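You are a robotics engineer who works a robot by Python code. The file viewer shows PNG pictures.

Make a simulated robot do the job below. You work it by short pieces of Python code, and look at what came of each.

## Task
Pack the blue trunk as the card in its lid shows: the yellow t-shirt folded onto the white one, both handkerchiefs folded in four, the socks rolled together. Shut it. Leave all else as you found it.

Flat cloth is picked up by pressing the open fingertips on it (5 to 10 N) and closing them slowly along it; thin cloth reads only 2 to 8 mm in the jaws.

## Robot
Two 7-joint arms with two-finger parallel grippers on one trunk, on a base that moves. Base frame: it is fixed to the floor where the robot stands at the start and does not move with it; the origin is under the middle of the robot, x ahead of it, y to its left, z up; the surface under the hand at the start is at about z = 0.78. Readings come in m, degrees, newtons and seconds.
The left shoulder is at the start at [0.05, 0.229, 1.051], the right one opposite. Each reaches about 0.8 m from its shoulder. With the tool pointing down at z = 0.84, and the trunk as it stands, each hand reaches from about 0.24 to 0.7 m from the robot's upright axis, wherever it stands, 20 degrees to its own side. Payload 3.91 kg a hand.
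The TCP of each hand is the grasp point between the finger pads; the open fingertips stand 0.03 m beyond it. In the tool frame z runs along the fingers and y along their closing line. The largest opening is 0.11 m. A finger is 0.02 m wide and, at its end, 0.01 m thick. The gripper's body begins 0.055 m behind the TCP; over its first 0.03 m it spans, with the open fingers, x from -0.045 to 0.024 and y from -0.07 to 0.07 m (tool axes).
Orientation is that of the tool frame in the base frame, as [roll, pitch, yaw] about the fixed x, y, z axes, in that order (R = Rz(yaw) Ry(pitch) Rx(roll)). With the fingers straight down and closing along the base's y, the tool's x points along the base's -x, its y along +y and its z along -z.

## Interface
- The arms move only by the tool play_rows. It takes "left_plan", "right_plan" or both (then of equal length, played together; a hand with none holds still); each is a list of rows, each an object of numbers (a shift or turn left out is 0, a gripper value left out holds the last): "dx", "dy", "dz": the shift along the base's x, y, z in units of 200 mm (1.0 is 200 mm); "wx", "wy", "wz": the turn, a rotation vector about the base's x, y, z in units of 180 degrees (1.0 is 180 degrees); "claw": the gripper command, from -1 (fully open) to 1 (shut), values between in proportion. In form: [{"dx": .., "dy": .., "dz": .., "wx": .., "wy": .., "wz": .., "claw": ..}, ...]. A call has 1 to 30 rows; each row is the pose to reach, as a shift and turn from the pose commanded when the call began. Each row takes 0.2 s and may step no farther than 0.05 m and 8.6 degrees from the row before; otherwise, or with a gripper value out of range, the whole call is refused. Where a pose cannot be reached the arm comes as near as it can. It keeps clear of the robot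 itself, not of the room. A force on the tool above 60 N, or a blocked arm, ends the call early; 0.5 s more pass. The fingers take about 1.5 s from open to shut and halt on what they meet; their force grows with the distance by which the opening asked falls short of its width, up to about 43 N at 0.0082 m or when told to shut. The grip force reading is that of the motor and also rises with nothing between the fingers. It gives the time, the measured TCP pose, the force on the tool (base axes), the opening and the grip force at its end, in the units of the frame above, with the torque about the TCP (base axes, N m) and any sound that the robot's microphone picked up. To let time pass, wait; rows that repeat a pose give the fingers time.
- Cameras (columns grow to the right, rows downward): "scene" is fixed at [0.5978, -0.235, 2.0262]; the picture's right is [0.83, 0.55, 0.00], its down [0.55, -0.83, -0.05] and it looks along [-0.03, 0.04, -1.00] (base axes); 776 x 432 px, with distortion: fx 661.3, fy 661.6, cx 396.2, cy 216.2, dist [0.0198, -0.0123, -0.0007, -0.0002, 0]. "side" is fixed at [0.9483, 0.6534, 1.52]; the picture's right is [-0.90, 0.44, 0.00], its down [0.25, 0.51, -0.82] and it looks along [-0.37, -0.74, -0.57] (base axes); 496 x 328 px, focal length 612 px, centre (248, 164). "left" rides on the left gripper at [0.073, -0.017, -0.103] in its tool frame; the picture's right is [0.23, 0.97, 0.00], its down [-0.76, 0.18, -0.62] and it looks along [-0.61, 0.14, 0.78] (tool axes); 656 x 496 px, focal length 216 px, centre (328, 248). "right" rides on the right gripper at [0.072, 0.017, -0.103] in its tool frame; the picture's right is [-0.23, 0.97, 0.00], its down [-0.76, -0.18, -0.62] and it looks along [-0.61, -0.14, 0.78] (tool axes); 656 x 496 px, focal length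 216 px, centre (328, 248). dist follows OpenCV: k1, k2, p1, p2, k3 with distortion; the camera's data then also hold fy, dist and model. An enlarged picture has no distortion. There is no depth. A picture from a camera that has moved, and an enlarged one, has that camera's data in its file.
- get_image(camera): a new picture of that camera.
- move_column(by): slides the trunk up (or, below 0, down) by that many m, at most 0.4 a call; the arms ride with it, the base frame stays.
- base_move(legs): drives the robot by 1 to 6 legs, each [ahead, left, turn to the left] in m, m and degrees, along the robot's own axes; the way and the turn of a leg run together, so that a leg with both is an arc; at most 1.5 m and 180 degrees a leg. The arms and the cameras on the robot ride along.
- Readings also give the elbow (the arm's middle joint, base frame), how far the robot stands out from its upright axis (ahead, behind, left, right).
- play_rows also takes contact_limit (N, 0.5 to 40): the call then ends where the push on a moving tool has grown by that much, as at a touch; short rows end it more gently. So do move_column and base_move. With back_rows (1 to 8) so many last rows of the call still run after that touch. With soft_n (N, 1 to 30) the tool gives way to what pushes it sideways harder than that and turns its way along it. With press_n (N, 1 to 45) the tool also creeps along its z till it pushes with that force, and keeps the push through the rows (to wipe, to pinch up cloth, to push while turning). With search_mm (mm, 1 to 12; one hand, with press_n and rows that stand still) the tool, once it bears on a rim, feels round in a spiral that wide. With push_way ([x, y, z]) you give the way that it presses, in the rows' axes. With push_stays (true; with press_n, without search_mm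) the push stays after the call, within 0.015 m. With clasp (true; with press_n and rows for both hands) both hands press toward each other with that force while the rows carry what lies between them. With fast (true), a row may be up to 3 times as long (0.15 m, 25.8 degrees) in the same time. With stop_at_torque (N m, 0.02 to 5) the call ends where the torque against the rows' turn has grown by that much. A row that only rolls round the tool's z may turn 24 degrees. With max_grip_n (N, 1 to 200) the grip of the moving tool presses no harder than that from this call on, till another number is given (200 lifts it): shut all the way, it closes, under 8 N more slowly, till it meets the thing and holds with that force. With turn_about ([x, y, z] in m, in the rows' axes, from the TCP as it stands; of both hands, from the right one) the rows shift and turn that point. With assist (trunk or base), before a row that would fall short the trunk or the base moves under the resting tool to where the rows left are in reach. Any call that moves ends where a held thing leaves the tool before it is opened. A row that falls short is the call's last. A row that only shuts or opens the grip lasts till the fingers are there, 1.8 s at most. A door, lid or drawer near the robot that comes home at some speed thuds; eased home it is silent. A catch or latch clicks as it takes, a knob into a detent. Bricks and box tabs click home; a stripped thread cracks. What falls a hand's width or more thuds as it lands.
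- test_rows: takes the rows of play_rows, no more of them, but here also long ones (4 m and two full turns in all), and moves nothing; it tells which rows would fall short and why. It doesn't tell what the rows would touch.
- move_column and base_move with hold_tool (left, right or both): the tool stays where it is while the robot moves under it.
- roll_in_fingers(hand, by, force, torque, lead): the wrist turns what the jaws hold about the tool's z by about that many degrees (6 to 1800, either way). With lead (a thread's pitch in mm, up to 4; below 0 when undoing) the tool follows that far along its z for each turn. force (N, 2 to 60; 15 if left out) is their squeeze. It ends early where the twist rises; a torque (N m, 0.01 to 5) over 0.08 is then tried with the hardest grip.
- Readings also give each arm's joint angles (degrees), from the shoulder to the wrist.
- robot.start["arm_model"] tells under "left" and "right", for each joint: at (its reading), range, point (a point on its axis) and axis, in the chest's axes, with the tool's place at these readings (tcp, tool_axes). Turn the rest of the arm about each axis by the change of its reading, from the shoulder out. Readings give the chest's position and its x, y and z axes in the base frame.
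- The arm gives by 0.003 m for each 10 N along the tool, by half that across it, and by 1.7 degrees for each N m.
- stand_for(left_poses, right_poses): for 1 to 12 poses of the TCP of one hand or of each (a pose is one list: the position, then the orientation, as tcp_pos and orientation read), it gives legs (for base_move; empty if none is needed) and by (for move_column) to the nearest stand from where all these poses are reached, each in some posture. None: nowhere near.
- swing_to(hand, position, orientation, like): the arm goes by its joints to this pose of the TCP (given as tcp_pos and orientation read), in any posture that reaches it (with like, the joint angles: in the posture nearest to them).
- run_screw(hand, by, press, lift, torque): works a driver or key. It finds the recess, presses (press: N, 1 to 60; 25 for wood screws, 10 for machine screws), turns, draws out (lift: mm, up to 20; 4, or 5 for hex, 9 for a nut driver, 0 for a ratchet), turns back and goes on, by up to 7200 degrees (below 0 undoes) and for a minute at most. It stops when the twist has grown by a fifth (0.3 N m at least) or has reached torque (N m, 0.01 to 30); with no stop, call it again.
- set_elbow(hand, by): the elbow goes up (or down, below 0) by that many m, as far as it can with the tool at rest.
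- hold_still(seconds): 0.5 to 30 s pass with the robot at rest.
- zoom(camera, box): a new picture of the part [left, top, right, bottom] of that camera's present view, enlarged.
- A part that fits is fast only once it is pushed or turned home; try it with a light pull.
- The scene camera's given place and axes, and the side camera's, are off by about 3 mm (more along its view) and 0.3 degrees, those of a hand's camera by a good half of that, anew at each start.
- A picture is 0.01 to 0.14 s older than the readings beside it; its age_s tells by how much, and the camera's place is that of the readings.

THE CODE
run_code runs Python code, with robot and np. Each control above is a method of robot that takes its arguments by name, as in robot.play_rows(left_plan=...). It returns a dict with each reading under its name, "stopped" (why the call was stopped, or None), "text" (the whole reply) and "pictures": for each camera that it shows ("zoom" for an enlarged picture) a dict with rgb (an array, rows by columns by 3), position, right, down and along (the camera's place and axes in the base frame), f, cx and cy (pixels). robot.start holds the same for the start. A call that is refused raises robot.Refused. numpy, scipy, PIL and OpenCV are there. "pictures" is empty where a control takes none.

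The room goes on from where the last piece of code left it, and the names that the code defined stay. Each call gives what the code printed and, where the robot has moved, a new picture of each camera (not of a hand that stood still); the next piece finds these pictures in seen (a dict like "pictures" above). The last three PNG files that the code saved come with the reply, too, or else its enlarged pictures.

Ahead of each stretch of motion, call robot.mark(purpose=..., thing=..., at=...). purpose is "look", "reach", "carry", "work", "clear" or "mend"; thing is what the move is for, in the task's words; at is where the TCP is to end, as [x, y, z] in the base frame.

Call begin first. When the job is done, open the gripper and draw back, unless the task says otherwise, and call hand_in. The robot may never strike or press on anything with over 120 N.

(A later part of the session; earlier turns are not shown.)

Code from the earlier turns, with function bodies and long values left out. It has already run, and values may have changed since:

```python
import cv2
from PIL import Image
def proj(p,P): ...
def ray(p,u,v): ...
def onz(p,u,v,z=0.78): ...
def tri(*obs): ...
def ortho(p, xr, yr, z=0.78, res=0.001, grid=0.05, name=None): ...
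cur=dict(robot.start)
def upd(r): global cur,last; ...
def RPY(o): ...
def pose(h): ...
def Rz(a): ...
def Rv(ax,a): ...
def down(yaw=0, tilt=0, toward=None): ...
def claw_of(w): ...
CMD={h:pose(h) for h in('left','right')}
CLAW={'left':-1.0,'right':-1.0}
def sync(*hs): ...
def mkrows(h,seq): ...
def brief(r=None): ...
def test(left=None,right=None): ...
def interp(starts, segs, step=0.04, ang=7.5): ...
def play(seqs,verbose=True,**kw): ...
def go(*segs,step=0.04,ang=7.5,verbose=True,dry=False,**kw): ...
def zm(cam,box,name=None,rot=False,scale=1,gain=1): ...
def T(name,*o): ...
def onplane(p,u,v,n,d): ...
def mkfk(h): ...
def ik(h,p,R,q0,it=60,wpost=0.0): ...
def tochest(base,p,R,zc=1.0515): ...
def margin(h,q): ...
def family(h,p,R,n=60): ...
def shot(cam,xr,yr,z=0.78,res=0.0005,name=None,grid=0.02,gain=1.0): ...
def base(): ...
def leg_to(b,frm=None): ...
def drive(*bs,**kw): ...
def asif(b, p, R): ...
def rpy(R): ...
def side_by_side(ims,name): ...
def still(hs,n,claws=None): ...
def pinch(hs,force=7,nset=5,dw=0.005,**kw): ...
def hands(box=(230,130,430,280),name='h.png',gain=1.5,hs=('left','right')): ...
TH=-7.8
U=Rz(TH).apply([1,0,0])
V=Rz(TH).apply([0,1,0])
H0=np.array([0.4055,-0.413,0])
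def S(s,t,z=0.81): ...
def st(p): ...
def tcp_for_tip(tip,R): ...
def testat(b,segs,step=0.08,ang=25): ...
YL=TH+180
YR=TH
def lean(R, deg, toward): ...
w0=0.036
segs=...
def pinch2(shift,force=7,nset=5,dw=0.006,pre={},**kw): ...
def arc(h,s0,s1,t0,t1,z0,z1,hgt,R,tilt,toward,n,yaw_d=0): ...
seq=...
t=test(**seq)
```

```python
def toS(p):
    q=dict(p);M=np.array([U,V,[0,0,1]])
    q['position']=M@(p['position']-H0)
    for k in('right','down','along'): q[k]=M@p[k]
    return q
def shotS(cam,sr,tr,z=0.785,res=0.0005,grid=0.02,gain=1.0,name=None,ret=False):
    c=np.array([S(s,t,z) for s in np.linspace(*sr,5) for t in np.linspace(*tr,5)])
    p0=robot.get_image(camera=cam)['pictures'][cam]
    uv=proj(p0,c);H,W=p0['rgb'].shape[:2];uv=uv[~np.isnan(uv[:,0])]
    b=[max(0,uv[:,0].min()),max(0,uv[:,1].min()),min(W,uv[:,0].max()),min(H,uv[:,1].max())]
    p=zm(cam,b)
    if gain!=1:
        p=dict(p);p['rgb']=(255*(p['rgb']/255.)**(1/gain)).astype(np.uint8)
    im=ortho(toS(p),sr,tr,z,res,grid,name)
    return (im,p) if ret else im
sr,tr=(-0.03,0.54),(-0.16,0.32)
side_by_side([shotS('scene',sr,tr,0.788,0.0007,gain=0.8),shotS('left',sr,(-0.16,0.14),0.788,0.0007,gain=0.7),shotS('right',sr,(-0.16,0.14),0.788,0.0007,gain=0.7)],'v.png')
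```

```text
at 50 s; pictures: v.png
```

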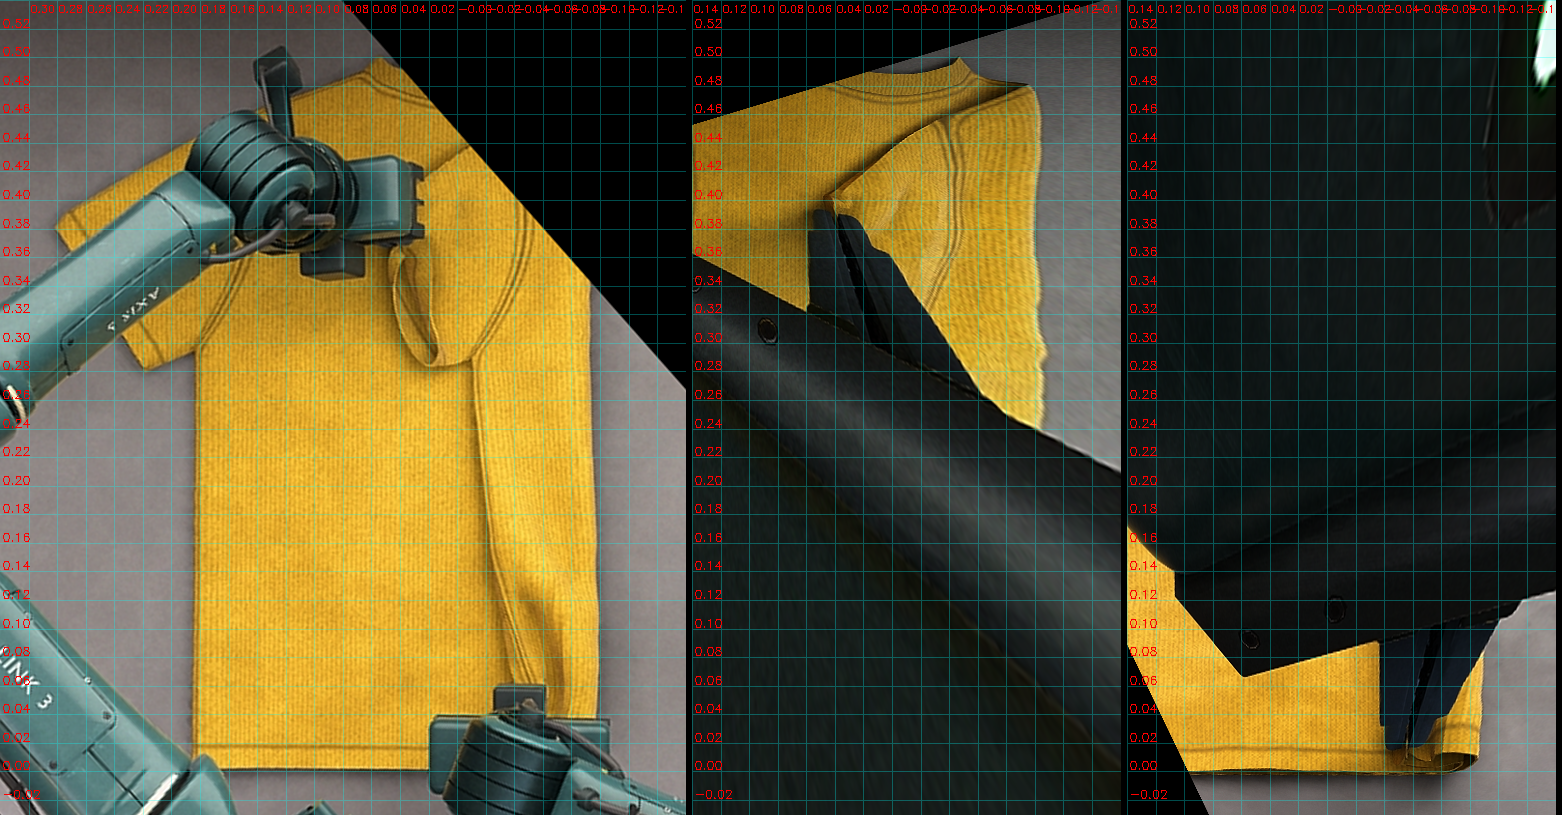

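```python
sync()
def tp(s,t,z,R,c=None): return (tcp_for_tip(S(s,t,z),R),R,c)
RL=lambda a: lean(down(YL),a,TH-90)
RR=lambda a: lean(down(YR),a,TH-90)
segs=[{'left':tp(0.38,0.055,0.798,RL(26),claw_of(0.036)),'right':tp(0.025,-0.036,0.799,RR(8),claw_of(0.036)),'n':4},
      {'left':tp(0.38,0.095,0.802,RL(15),claw_of(0.04)),'right':tp(0.025,0.0,0.803,RR(-3),claw_of(0.04)),'n':4},
      {'left':tp(0.42,0.04,0.88,RL(5)),'right':tp(0.025,-0.03,0.85,RR(-3))},
      {'left':tp(0.45,-0.09,0.88,RL(0),claw_of(0.05)),'right':tp(0.025,-0.09,0.86,RR(0),claw_of(0.05))}]
n,t=go(*segs,dry=True);print(n,t)
if 'every row' in t:
    robot.mark(purpose='clear',thing='the folded right side of the yellow t-shirt',at=list(S(0.45,-0.09,0.91)))
    go(*segs)
    side_by_side([shotS('scene',sr,tr,0.788,0.0007,gain=0.8),shotS('left',sr,(-0.16,0.14),0.788,0.0007,gain=0.7),shotS('right',sr,(-0.16,0.14),0.788,0.0007,gain=0.7)],'v.png')
```

```text
15 every row is in reach
t 55.1 stopped None base [0.1679, -0.3466, -55.9] chest [0.1649, -0.3445, 1.0512]
  left [0.8396, -0.5641, 0.9092] [179.8, 0.1, -7.8] F [-0.3, 0.0, 0.4] w 0.0504 g 0.0 q [94.9, 50.4, -89.0, 57.9, -89.6, 95.6, 55.6] el [0.6891, -0.306, 1.0701]
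  right [0.4181, -0.5058, 0.89] [-179.8, 0.0, 172.1] F [-0.4, 0.0, 0.0] w 0.0504 g 0.2 q [91.3, -7.2, -85.7, 101.8, 92.0, -93.9, 61.3] el [0.223, -0.734, 1.0599]
at 55 s; pictures: scene, right, left, side, v.png
```

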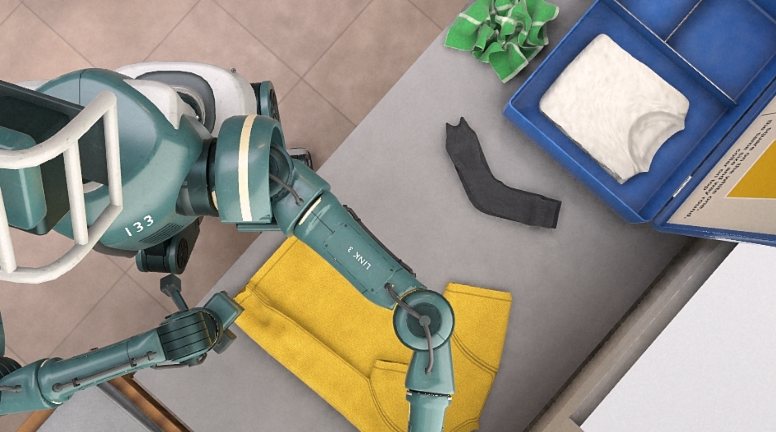

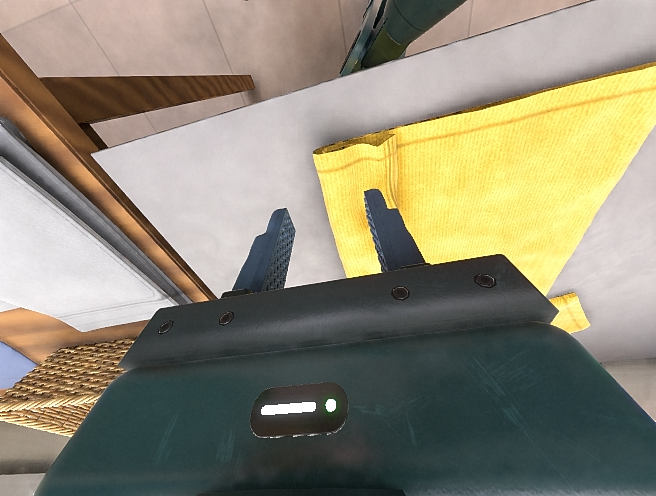

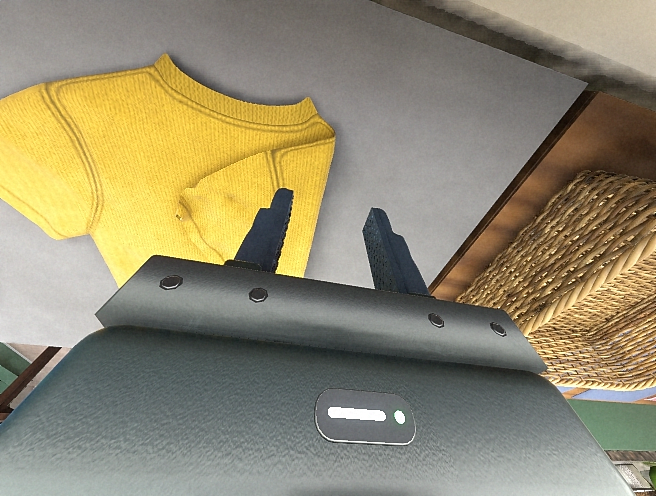

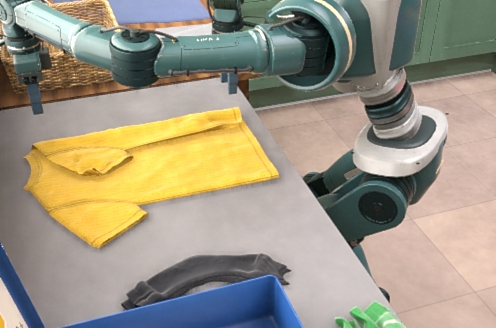

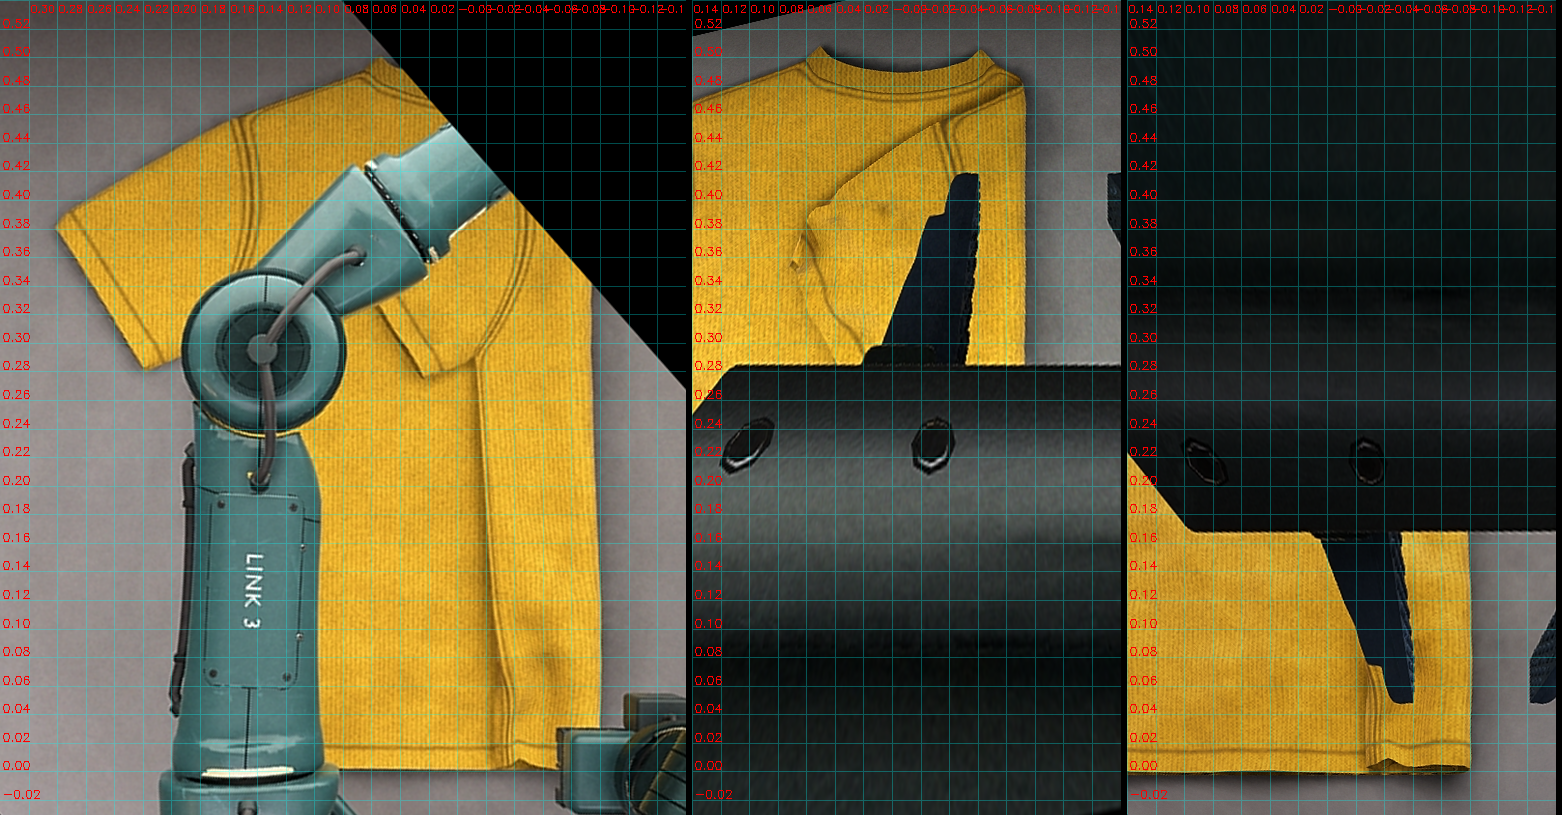

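```python
sync()
pL=seen['left']
print('table back edge',[st(onz(pL,u,v,0.78)) for u,v in[(588,86),(480,45),(380,5)]])
def pinch2(shift,force=7,nset=5,dw=0.006,pre={},**kw):
    hs=list(shift);ws={h:0.11*(1-CLAW[h])/2 for h in hs};n=int(np.ceil(max(ws.values())/dw))
    seqs={}
    for h in hs:
        p,R=CMD[h];d=np.asarray(shift[h],float);p=p+np.asarray(pre.get(h,[0,0,0]),float)
        seqs[h]=[(p,R,CLAW[h])]*nset+[(p+d*min(1,(i+0.7)/n),R,claw_of(ws[h]*(1-i/n))) for i in range(0,n+1)]+[(p+d,R,1.0)]*3
    r=play(seqs,press_n=force,**kw)
    for h in hs: CMD[h]=(CMD[h][0]+0.002*CMD[h][1].apply([0,0,1]),CMD[h][1])
    return r
robot.mark(purpose='reach',thing='the folded edge of the yellow t-shirt',at=list(S(0.442,-0.084,0.81)))
go({'left':(S(0.442,-0.084,0.85),down(YL),claw_of(0.03)),'right':(S(0.027,-0.091,0.85),down(YR),claw_of(0.03))},
   {'left':(S(0.442,-0.084,0.818),),'right':(S(0.027,-0.091,0.824),),'n':2})
hands((180,100,480,320))
```

```text
table back edge [array([ 0.5677, -0.2943]), array([ 0.5689, -0.1865]), array([ 0.5708, -0.102 ])]
t 56.3 stopped None base [0.1679, -0.3466, -55.9] chest [0.1648, -0.3445, 1.0512]
  left [0.8318, -0.5557, 0.8179] [179.8, 0.1, -7.9] F [-0.5, 0.3, 0.0] w 0.0305 g 0.0 q [85.0, 53.1, -90.0, 62.8, -90.6, 85.0, 57.7] el [0.6911, -0.291, 1.0339]
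  right [0.4203, -0.5065, 0.8237] [-179.9, 0.0, 172.0] F [-0.3, -0.3, 0.2] w 0.0294 g 0.0 q [85.1, -7.2, -93.2, 101.1, 84.6, -88.5, 60.7] el [0.223, -0.7331, 1.024]
at 56 s; pictures: scene, right, left, side, h.png
```

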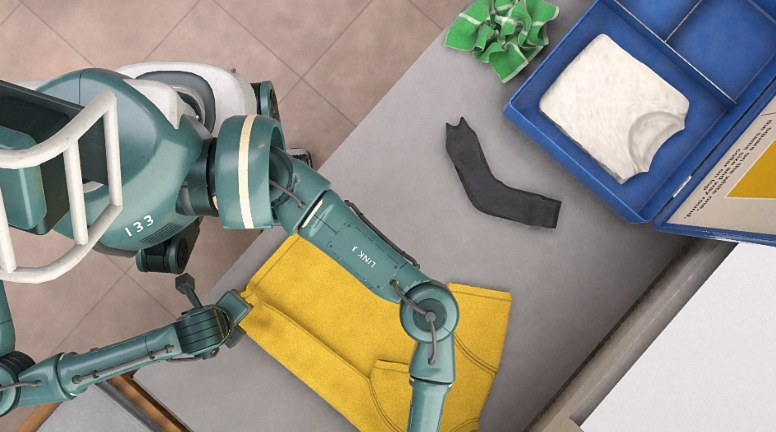

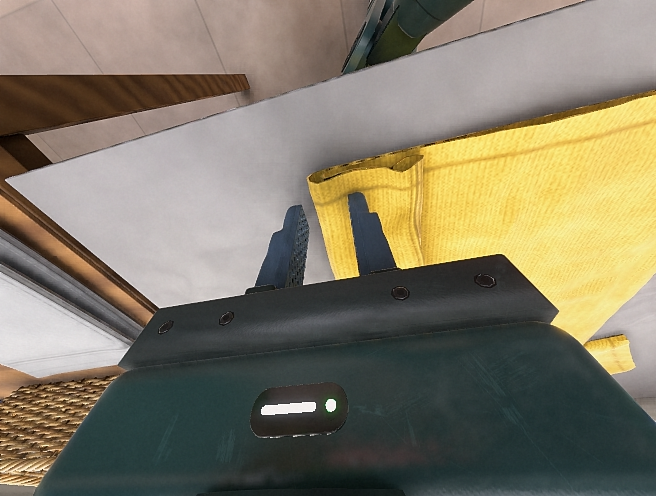

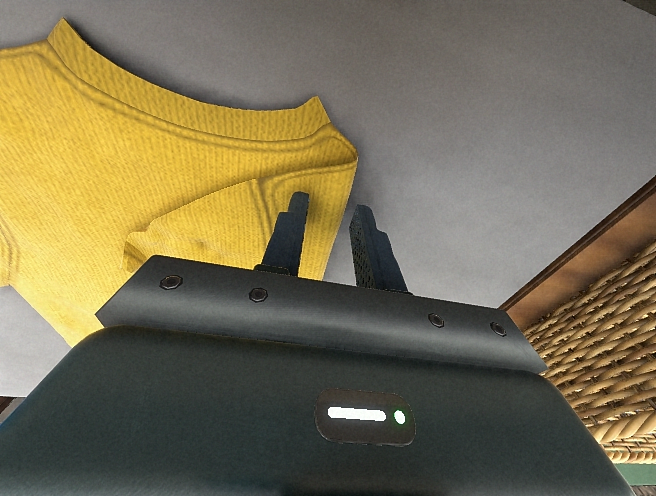

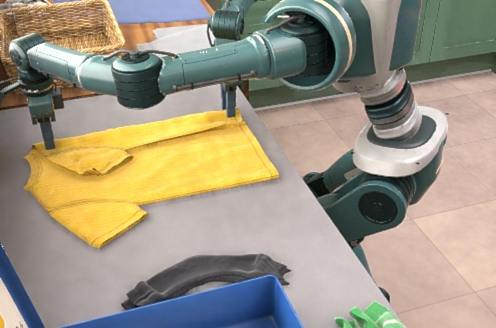

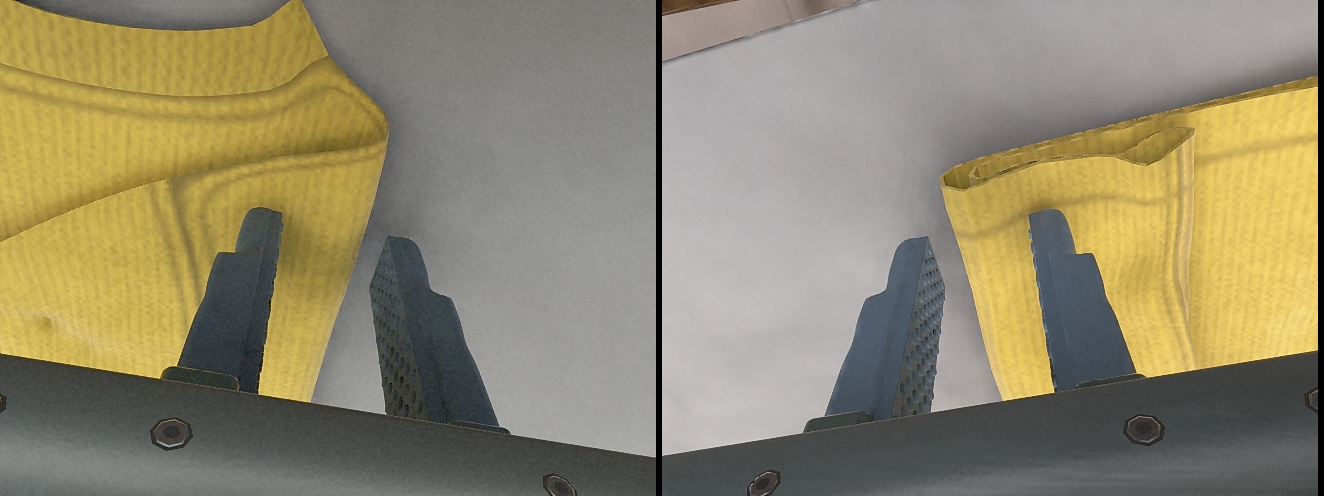

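```python
r=pinch2({'left':0.013*V,'right':0.013*V},7,nset=7,pre={'left':0.003*V,'right':0.003*V})
print(st(pose('left')[0]),st(pose('right')[0]))
hands((180,100,480,320),'h0.png')
if min(cur['left_grip_width'],cur['right_grip_width'])>0.0015:
    robot.mark(purpose='work',thing='turn the middle of the yellow t-shirt over onto its left side',at=list(S(0.442,0.27,0.82)))
    zl,zr_=pose('left')[0][2],pose('right')[0][2]
    go({'left':(S(0.442,-0.063,zl+0.03),),'right':(S(0.026,-0.070,zr_+0.03),),'n':2},{'left':(S(0.443,-0.038,zl+0.075),),'right':(S(0.025,-0.046,zr_+0.075),),'n':3})
```

```text
t 64.6 stopped None base [0.1678, -0.3466, -55.9] chest [0.1639, -0.3444, 1.0512]
  left [0.8334, -0.5418, 0.8086] [179.8, -0.1, -8.1] F [-0.8, -1.5, 6.8] w 0.0036 g 42.9 q [83.8, 55.4, -90.0, 64.9, -90.9, 83.6, 57.3] el [0.691, -0.2781, 1.03]
  right [0.4225, -0.4911, 0.8158] [179.8, 0.3, 172.0] F [-0.2, -1.8, 6.8] w 0.0062 g 5.2 q [83.9, -9.5, -94.0, 100.2, 83.5, -87.8, 62.2] el [0.2309, -0.7229, 1.018]
[ 0.4414 -0.0695] [ 0.0274 -0.0751]
t 66.7 stopped None base [0.1678, -0.3466, -55.9] chest [0.1648, -0.3442, 1.0512]
  left [0.8396, -0.5092, 0.8813] [-179.9, 0.0, -7.9] F [-0.6, 0.0, 0.1] w 0.0036 g 43.0 q [90.9, 61.2, -87.5, 69.9, -90.8, 93.3, 56.6] el [0.6931, -0.2478, 1.0551]
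  right [0.4241, -0.462, 0.8884] [179.8, 0.1, 172.1] F [0.6, -0.2, -0.6] w 0.0031 g 43.0 q [89.8, -14.2, -85.0, 99.7, 90.6, -94.8, 66.0] el [0.248, -0.7059, 1.0519]
at 67 s; pictures: scene, right, left, side, h0.png
```

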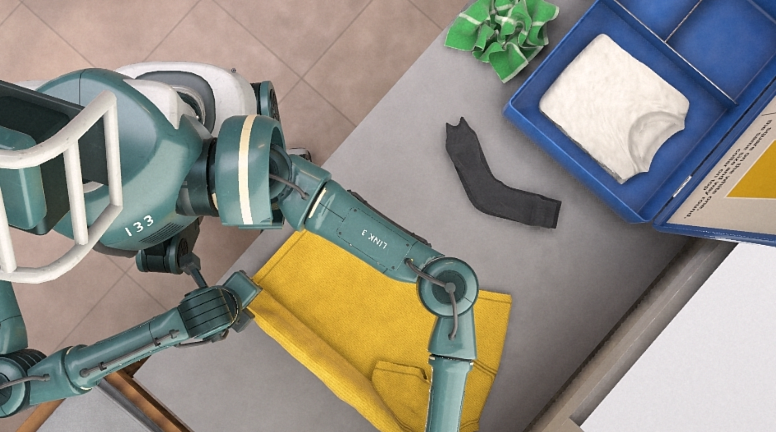

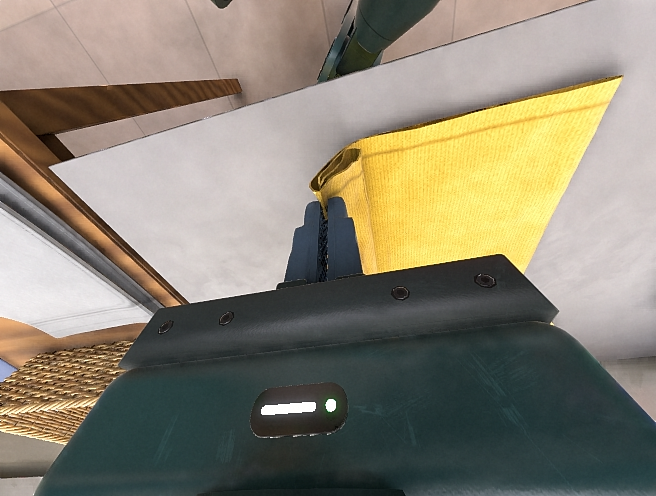

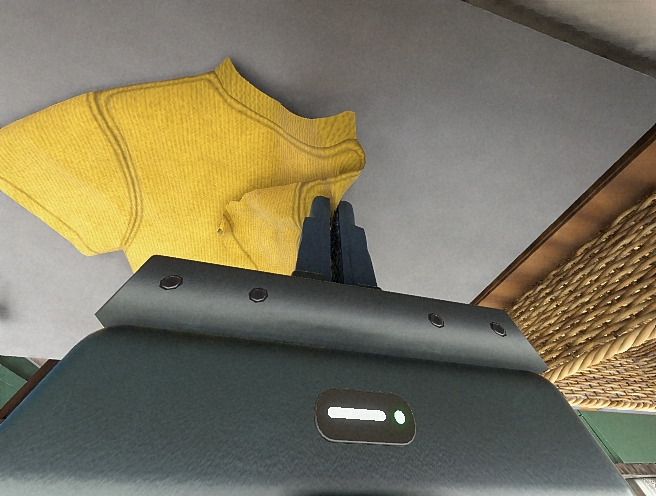

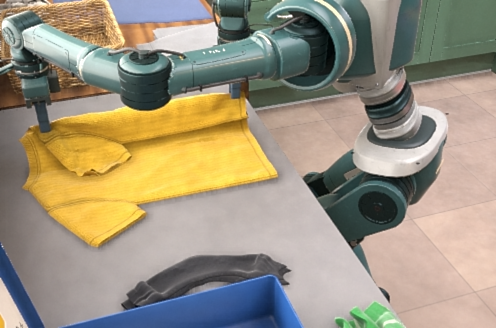

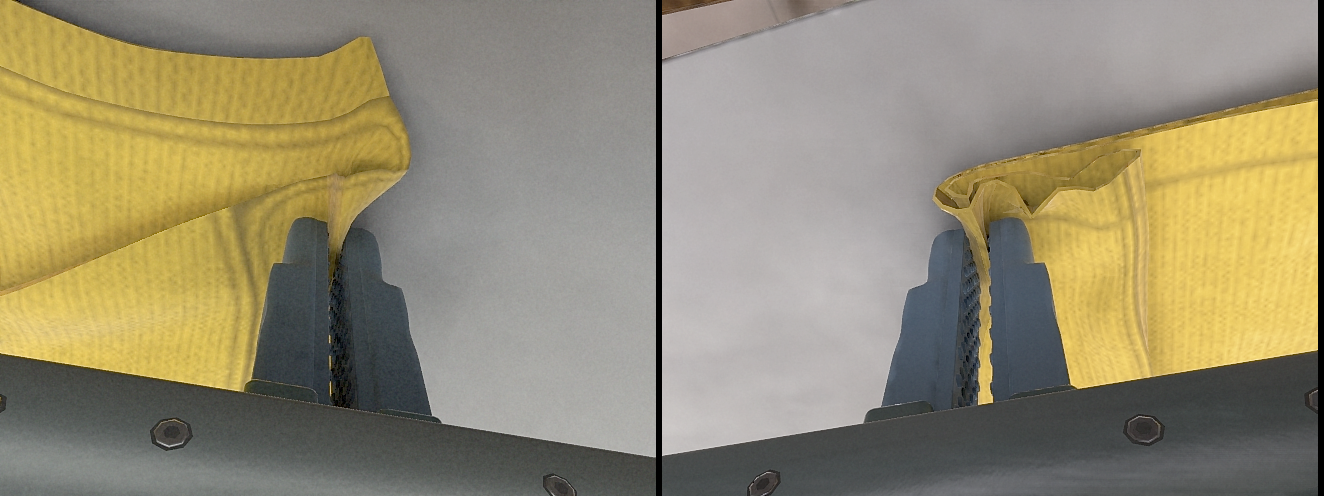

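```python
b=base();t=b[:2]+0.28*V[:2]
drive((t[0],t[1],b[2]))
print(st(pose('left')[0]),st(pose('right')[0]))
sr,tr=(-0.03,0.54),(0.0,0.40)
side_by_side([shotS('scene',sr,tr,0.788,0.0007,gain=0.8),shotS('side',sr,tr,0.785,0.0007,gain=0.7)],'v.png')
```

```text
t 69.2 stopped None base [0.2005, -0.0675, -55.8] chest [0.1998, -0.0658, 1.0512]
  left [0.8744, -0.2318, 0.881] [-179.9, 0.0, -8.0] F [-0.8, 0.0, -0.2] w 0.0036 g 42.9 q [90.8, 61.2, -87.5, 69.9, -90.8, 93.3, 56.6] el [0.7279, 0.03, 1.055]
  right [0.4587, -0.1837, 0.8882] [179.8, 0.2, 172.0] F [0.6, 0.0, -0.4] w 0.0031 g 43.1 q [89.8, -14.2, -85.0, 99.7, 90.6, -94.8, 65.9] el [0.283, -0.4272, 1.052]
[0.44   0.2432] [0.0216 0.2344]
at 70 s; pictures: scene, right, left, side, v.png
```

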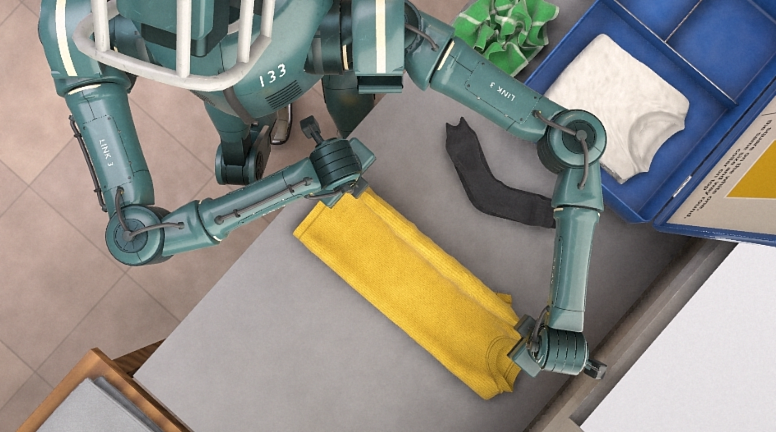

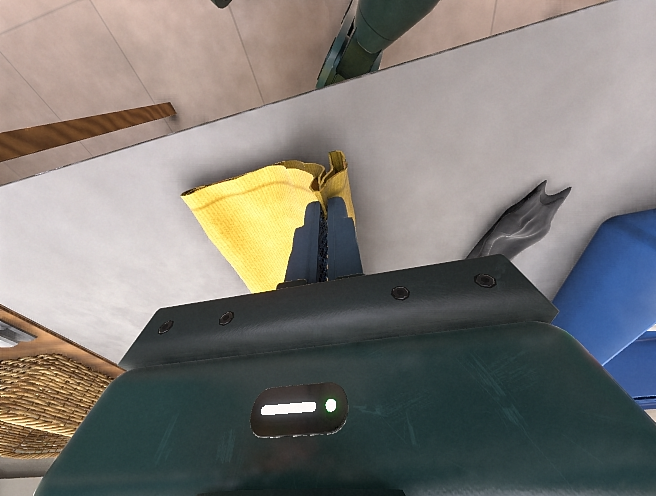

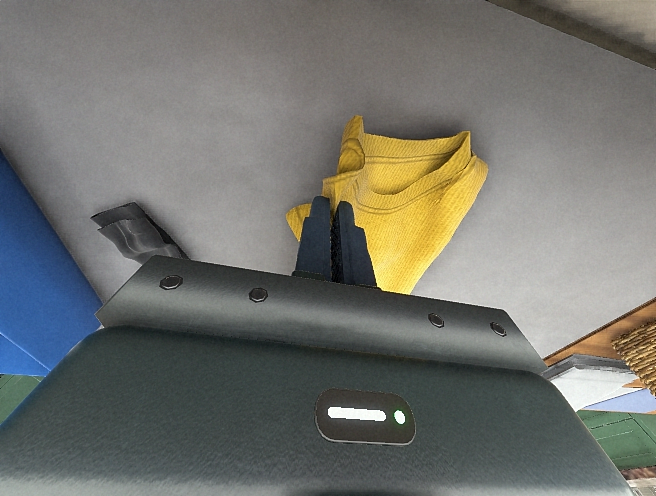

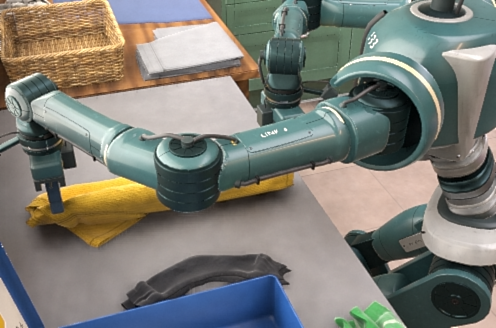

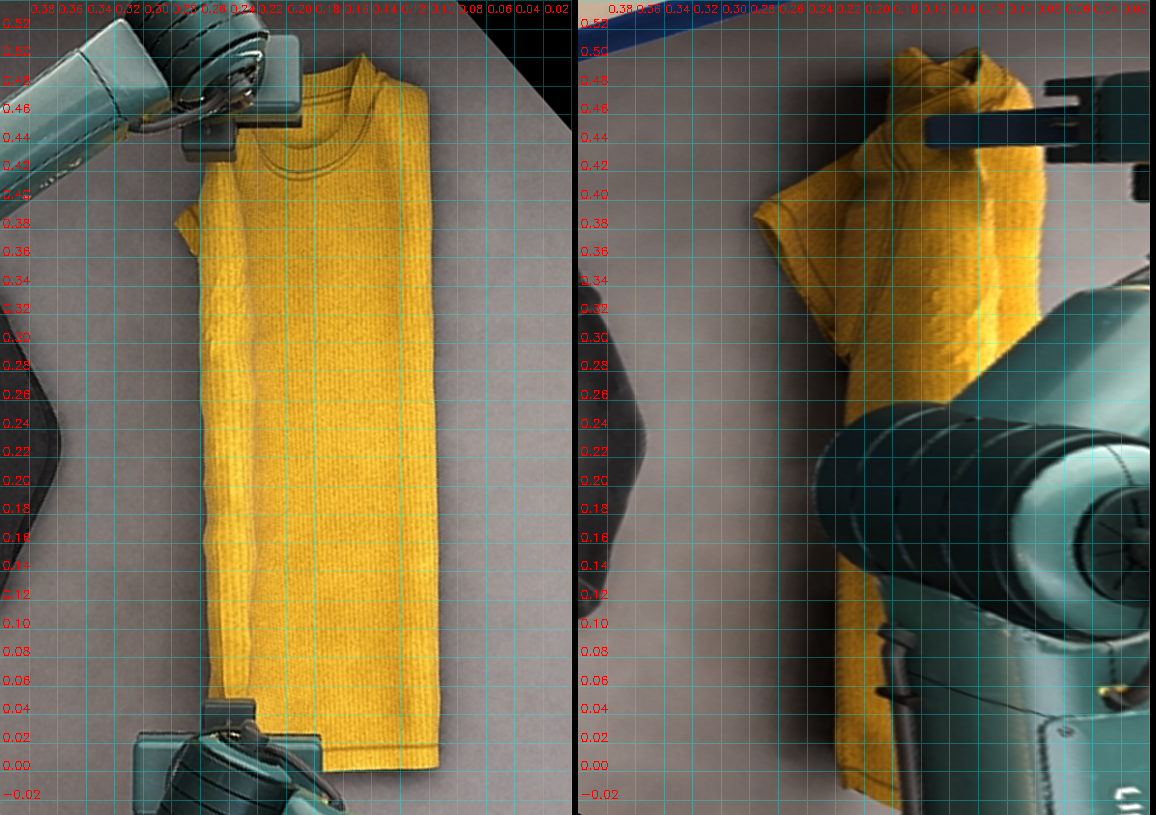

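```python
a=zm('right',[170,110,400,290]);b=zm('left',[260,90,500,280]);c=zm('side',[10,140,310,260])
side_by_side([a['rgb'],b['rgb']],'h.png');Image.fromarray(cv2.resize(c['rgb'],None,fx=2.5,fy=2.5,interpolation=cv2.INTER_CUBIC)).save('sd.png')
pR=toS(seen['right'])
for u,v in[(331,152),(343,152),(330,165),(320,178),(318,188),(300,162),(250,170),(182,194)]: print((u,v),onplane(pR,u,v,[1,0,0],0.0))
print(pR['position'])
```

```text
(331, 152) [0.     0.2419 0.7915]
(343, 152) [0.     0.2521 0.8004]
(330, 165) [0.     0.2407 0.8255]
(320, 178) [0.     0.2335 0.8473]
(318, 188) [0.     0.2327 0.8634]
(300, 162) [0.     0.2144 0.7984]
(250, 170) [0.     0.1632 0.7839]
(182, 194) [0.     0.1034 0.8068]
[-0.0517  0.2507  0.9909]
at 70 s; pictures: h.png, sd.png
```

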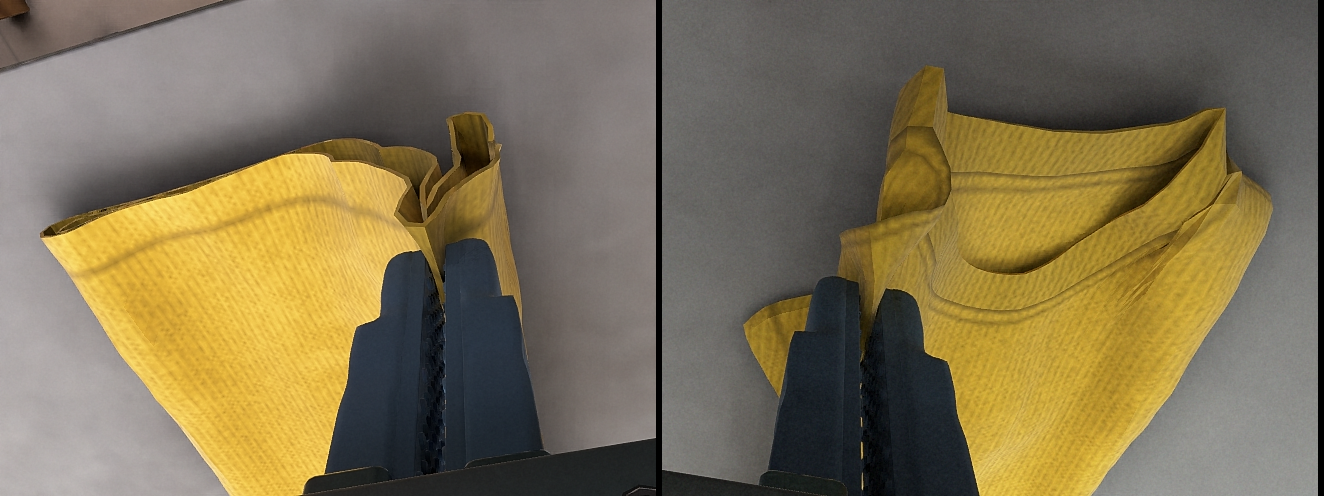

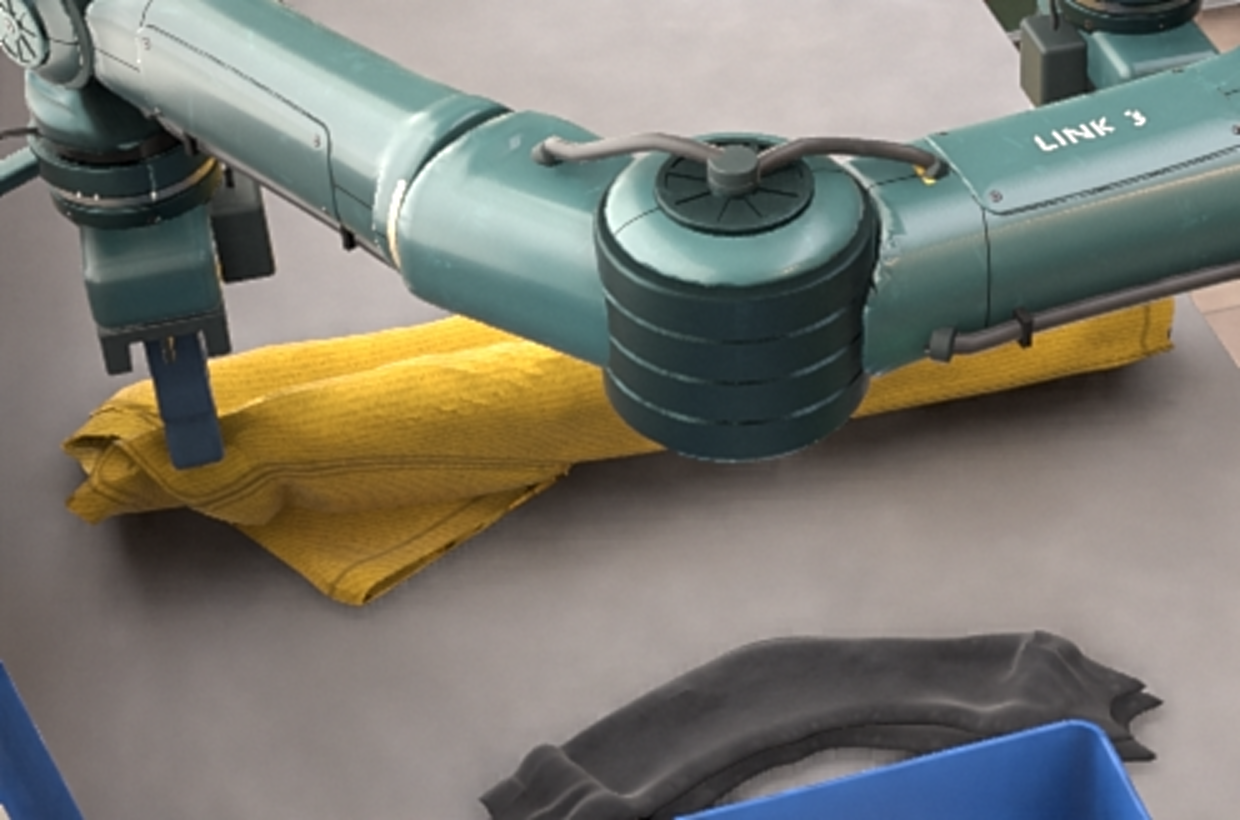

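```python
sync()
segs=[{'left':tp(0.441,0.225,0.846,RL(12)),'right':tp(0.024,0.200,0.853,RR(18)),'n':3},
      {'left':tp(0.441,0.238,0.840,RL(14)),'right':tp(0.024,0.222,0.845,RR(14)),'n':2},
      {'left':tp(0.441,0.258,0.826,RL(17)),'right':tp(0.025,0.250,0.831,RR(8)),'n':2},
      {'left':tp(0.441,0.272,0.808,RL(20)),'right':tp(0.025,0.269,0.813,RR(3)),'n':2},
      {'left':tp(0.441,0.280,0.795,RL(20)),'right':tp(0.025,0.281,0.799,RR(0)),'n':2}]
n,t=go(*segs,dry=True);print(n,t)
if 'every row' in t:
    go(*segs)
    side_by_side([shotS('scene',sr,tr,0.79,0.0007,gain=0.8),shotS('side',sr,tr,0.785,0.0007,gain=0.7)],'v.png')
    hands((170,90,500,290))
```

```text
11 right hand would fall short: row 6, 7, 8, 9, 10, 11 (row 6: the arm would meet the robot's body; short by 0.007 m and 1.0 degrees; another posture of the arm reaches the last pose; with assist the robot looks for a place from which the rows are in reach)
at 70 s; pictures: scene, side
```

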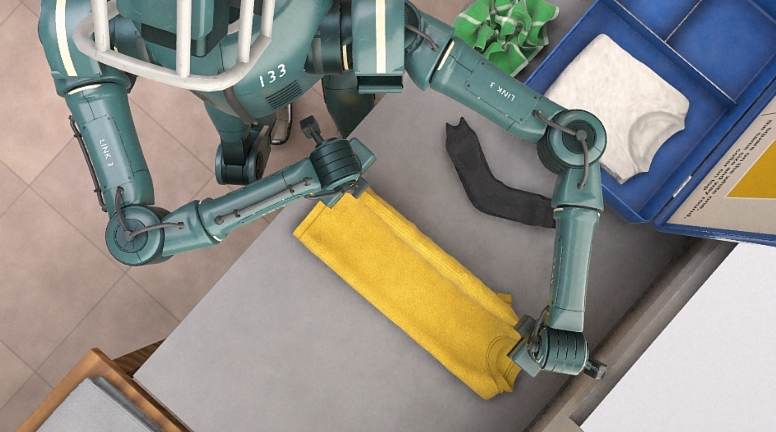

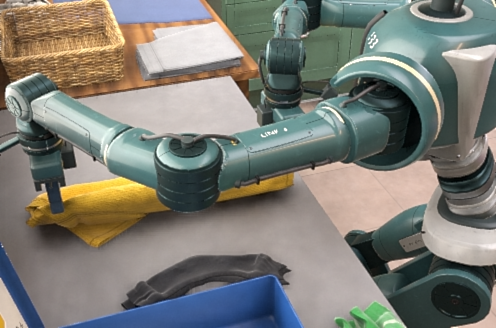

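```python
b=base();t=b[:2]+0.09*V[:2]
drive((t[0],t[1],b[2]),hold_tool='both')
n,t=go(*segs,dry=True);print(n,t)
if 'every row' in t:
    go(*segs)
    side_by_side([shotS('scene',sr,tr,0.79,0.0007,gain=0.8),shotS('side',sr,tr,0.785,0.0007,gain=0.7)],'v.png')
    hands((170,90,500,290))
```

```text
t 72.0 stopped None base [0.2113, 0.0243, -55.9] chest [0.2118, 0.0207, 1.0513]
  left [0.8741, -0.2348, 0.8809] [-179.9, 0.1, -8.0] F [-0.9, 0.1, -0.2] w 0.0036 g 42.7 q [90.8, 44.7, -87.1, 53.8, -91.5, 93.2, 57.0] el [0.73, 0.028, 1.055]
  right [0.4583, -0.1869, 0.888] [179.7, 0.2, 172.0] F [0.6, 0.0, -0.5] w 0.0031 g 43.2 q [89.0, -0.2, -84.3, 103.3, 90.3, -95.5, 55.5] el [0.241, -0.3942, 1.0481]
11 every row is in reach
t 74.7 stopped None base [0.2113, 0.0244, -55.9] chest [0.2119, 0.021, 1.0516]
  left [0.882, -0.1851, 0.8232] [159.9, 0.1, -8.0] F [-0.9, -0.1, 0.1] w 0.0036 g 42.6 q [77.3, 64.5, -80.5, 71.8, -82.4, 70.3, 52.5] el [0.737, 0.137, 1.022]
  right [0.4692, -0.1371, 0.8293] [-179.9, -0.2, 172.1] F [0.4, -0.3, -0.3] w 0.0031 g 43.5 q [85.4, -8.1, -92.5, 100.5, 85.3, -89.2, 60.8] el [0.273, -0.364, 1.026]
at 75 s; pictures: scene, right, left, side, v.png, h.png
```

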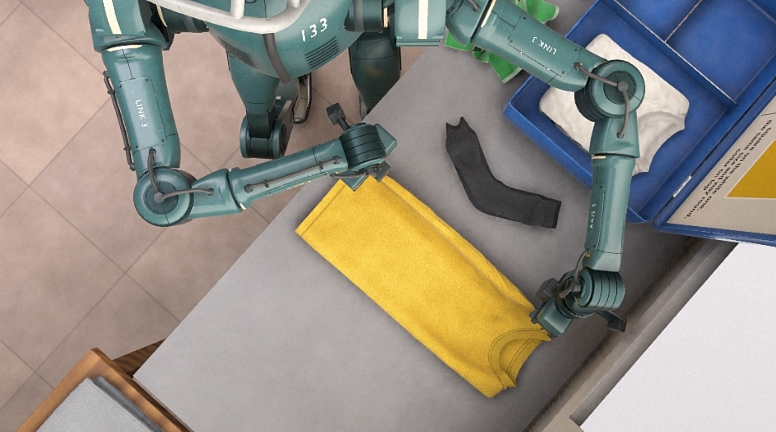

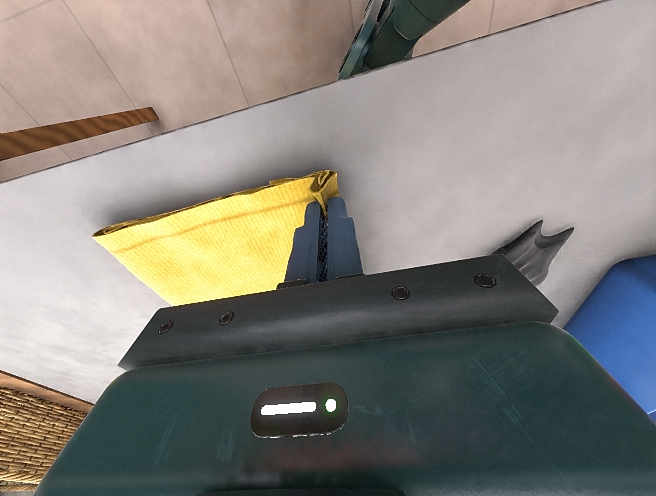

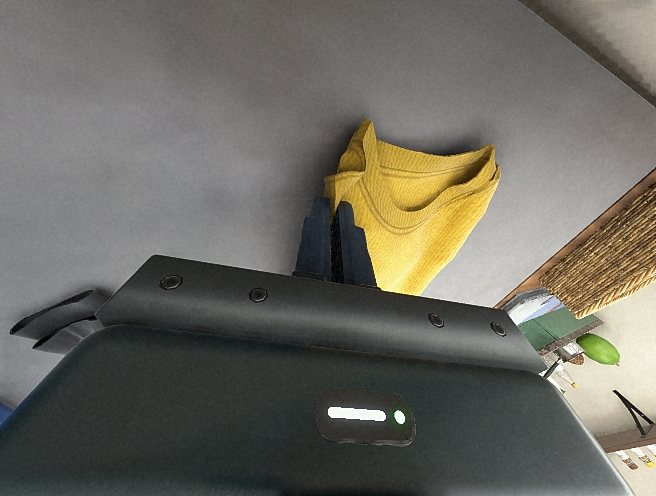

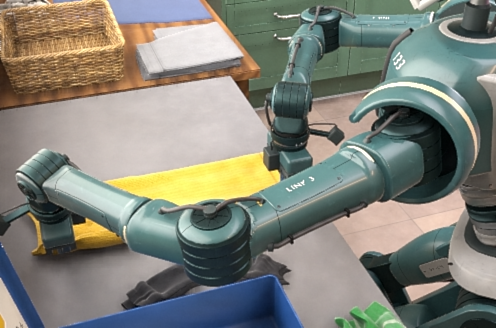

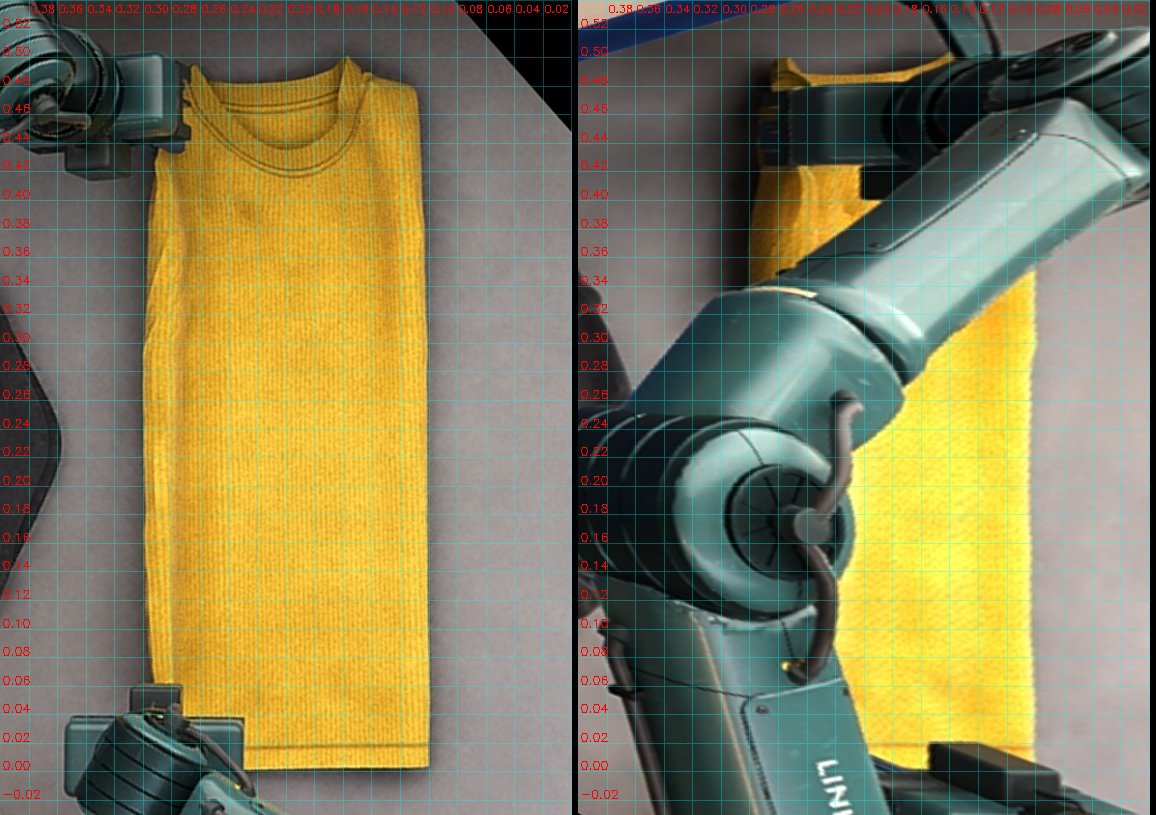

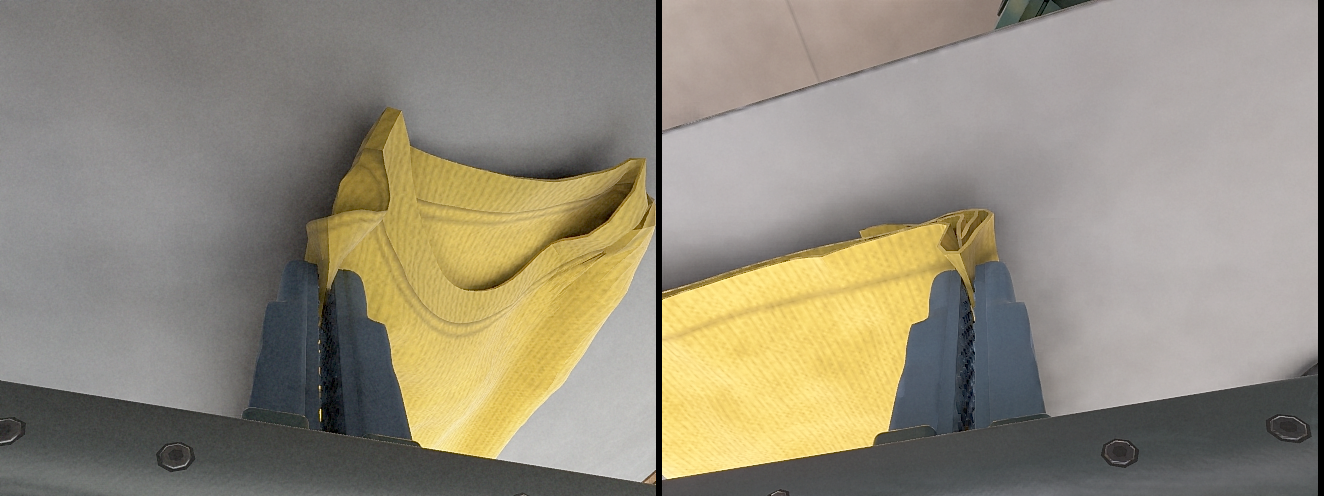

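```python
sync()
Bs=S(-0.19,0.2,0);B=(Bs[0],Bs[1],TH)
YL=TH-90;YR=TH+90
pl,Rl=asif(B,S(0.247,0.287,0.93),down(YL));pr,Rr=asif(B,S(0.247,0.113,0.93),down(YR))
RLo=lambda a: lean(down(TH+180),a,TH-90)
RRo=lambda a: lean(down(TH),a,TH-90)
s1=[{'left':tp(0.441,0.294,0.800,RLo(17),claw_of(0.034)),'right':tp(0.025,0.294,0.800,RRo(0),claw_of(0.034)),'n':4},
    {'left':tp(0.441,0.312,0.812,RLo(12)),'right':tp(0.025,0.308,0.812,RRo(-3)),'n':2},
    {'left':tp(0.43,0.30,0.87,RLo(5)),'right':tp(0.025,0.27,0.87,RRo(0))},
    {'left':(pl,Rl,claw_of(0.06)),'right':(pr,Rr,claw_of(0.06))}]
n,t=go(*s1,dry=True);print(n,t,pl,pr)
if 'every row' in t:
    robot.mark(purpose='clear',thing='the yellow t-shirt, folded lengthwise',at=list(S(0.43,0.30,0.90)))
    go(*s1[:3],verbose=False)
    robot.mark(purpose='reach',thing='the middle of the yellow t-shirt',at=list(S(0.247,0.287,0.93)))
    go(s1[3],step=0.048,ang=8.4)
    side_by_side([shotS('scene',sr,tr,0.79,0.0007,gain=0.8),shotS('side',sr,tr,0.785,0.0007,gain=0.7)],'v.png')
    drive(B)
```

```text
18 every row is in reach [ 0.5283 -0.2887  0.93  ] [ 0.3843 -0.3862  0.93  ]
t 79.7 stopped None base [0.2113, 0.0244, -55.9] chest [0.2119, 0.021, 1.0512]
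  left [0.5282, -0.2877, 0.9293] [-180.0, 0.0, 34.1] F [-0.6, -0.1, 0.1] w 0.0599 g 0.1 q [94.7, 30.0, -83.3, 102.3, -84.1, 98.0, 163.0] el [0.699, -0.0439, 1.076]
  right [0.3839, -0.3862, 0.9302] [179.8, 0.0, -145.9] F [-0.1, -0.1, -0.4] w 0.0596 g 0.1 q [91.3, 29.0, -79.0, 101.8, 93.7, -101.1, -16.6] el [0.098, -0.4559, 1.0611]
t 82.5 stopped None base [0.24, -0.195, -8.2] chest [0.2438, -0.1935, 1.0511]
  left [0.6857, -0.168, 0.9298] [180.0, 0.0, 81.8] F [-0.1, -0.2, 0.2] w 0.0599 g 0.1 q [94.7, 29.9, -83.3, 102.2, -84.1, 98.0, 162.9] el [0.6199, 0.122, 1.076]
  right [0.6605, -0.3404, 0.9302] [179.8, 0.0, -98.2] F [0.1, 0.2, -0.5] w 0.0596 g 0.0 q [91.3, 28.9, -79.0, 101.8, 93.7, -101.1, -16.6] el [0.5189, -0.599, 1.0609]
at 83 s; pictures: scene, right, left, side, v.png
```

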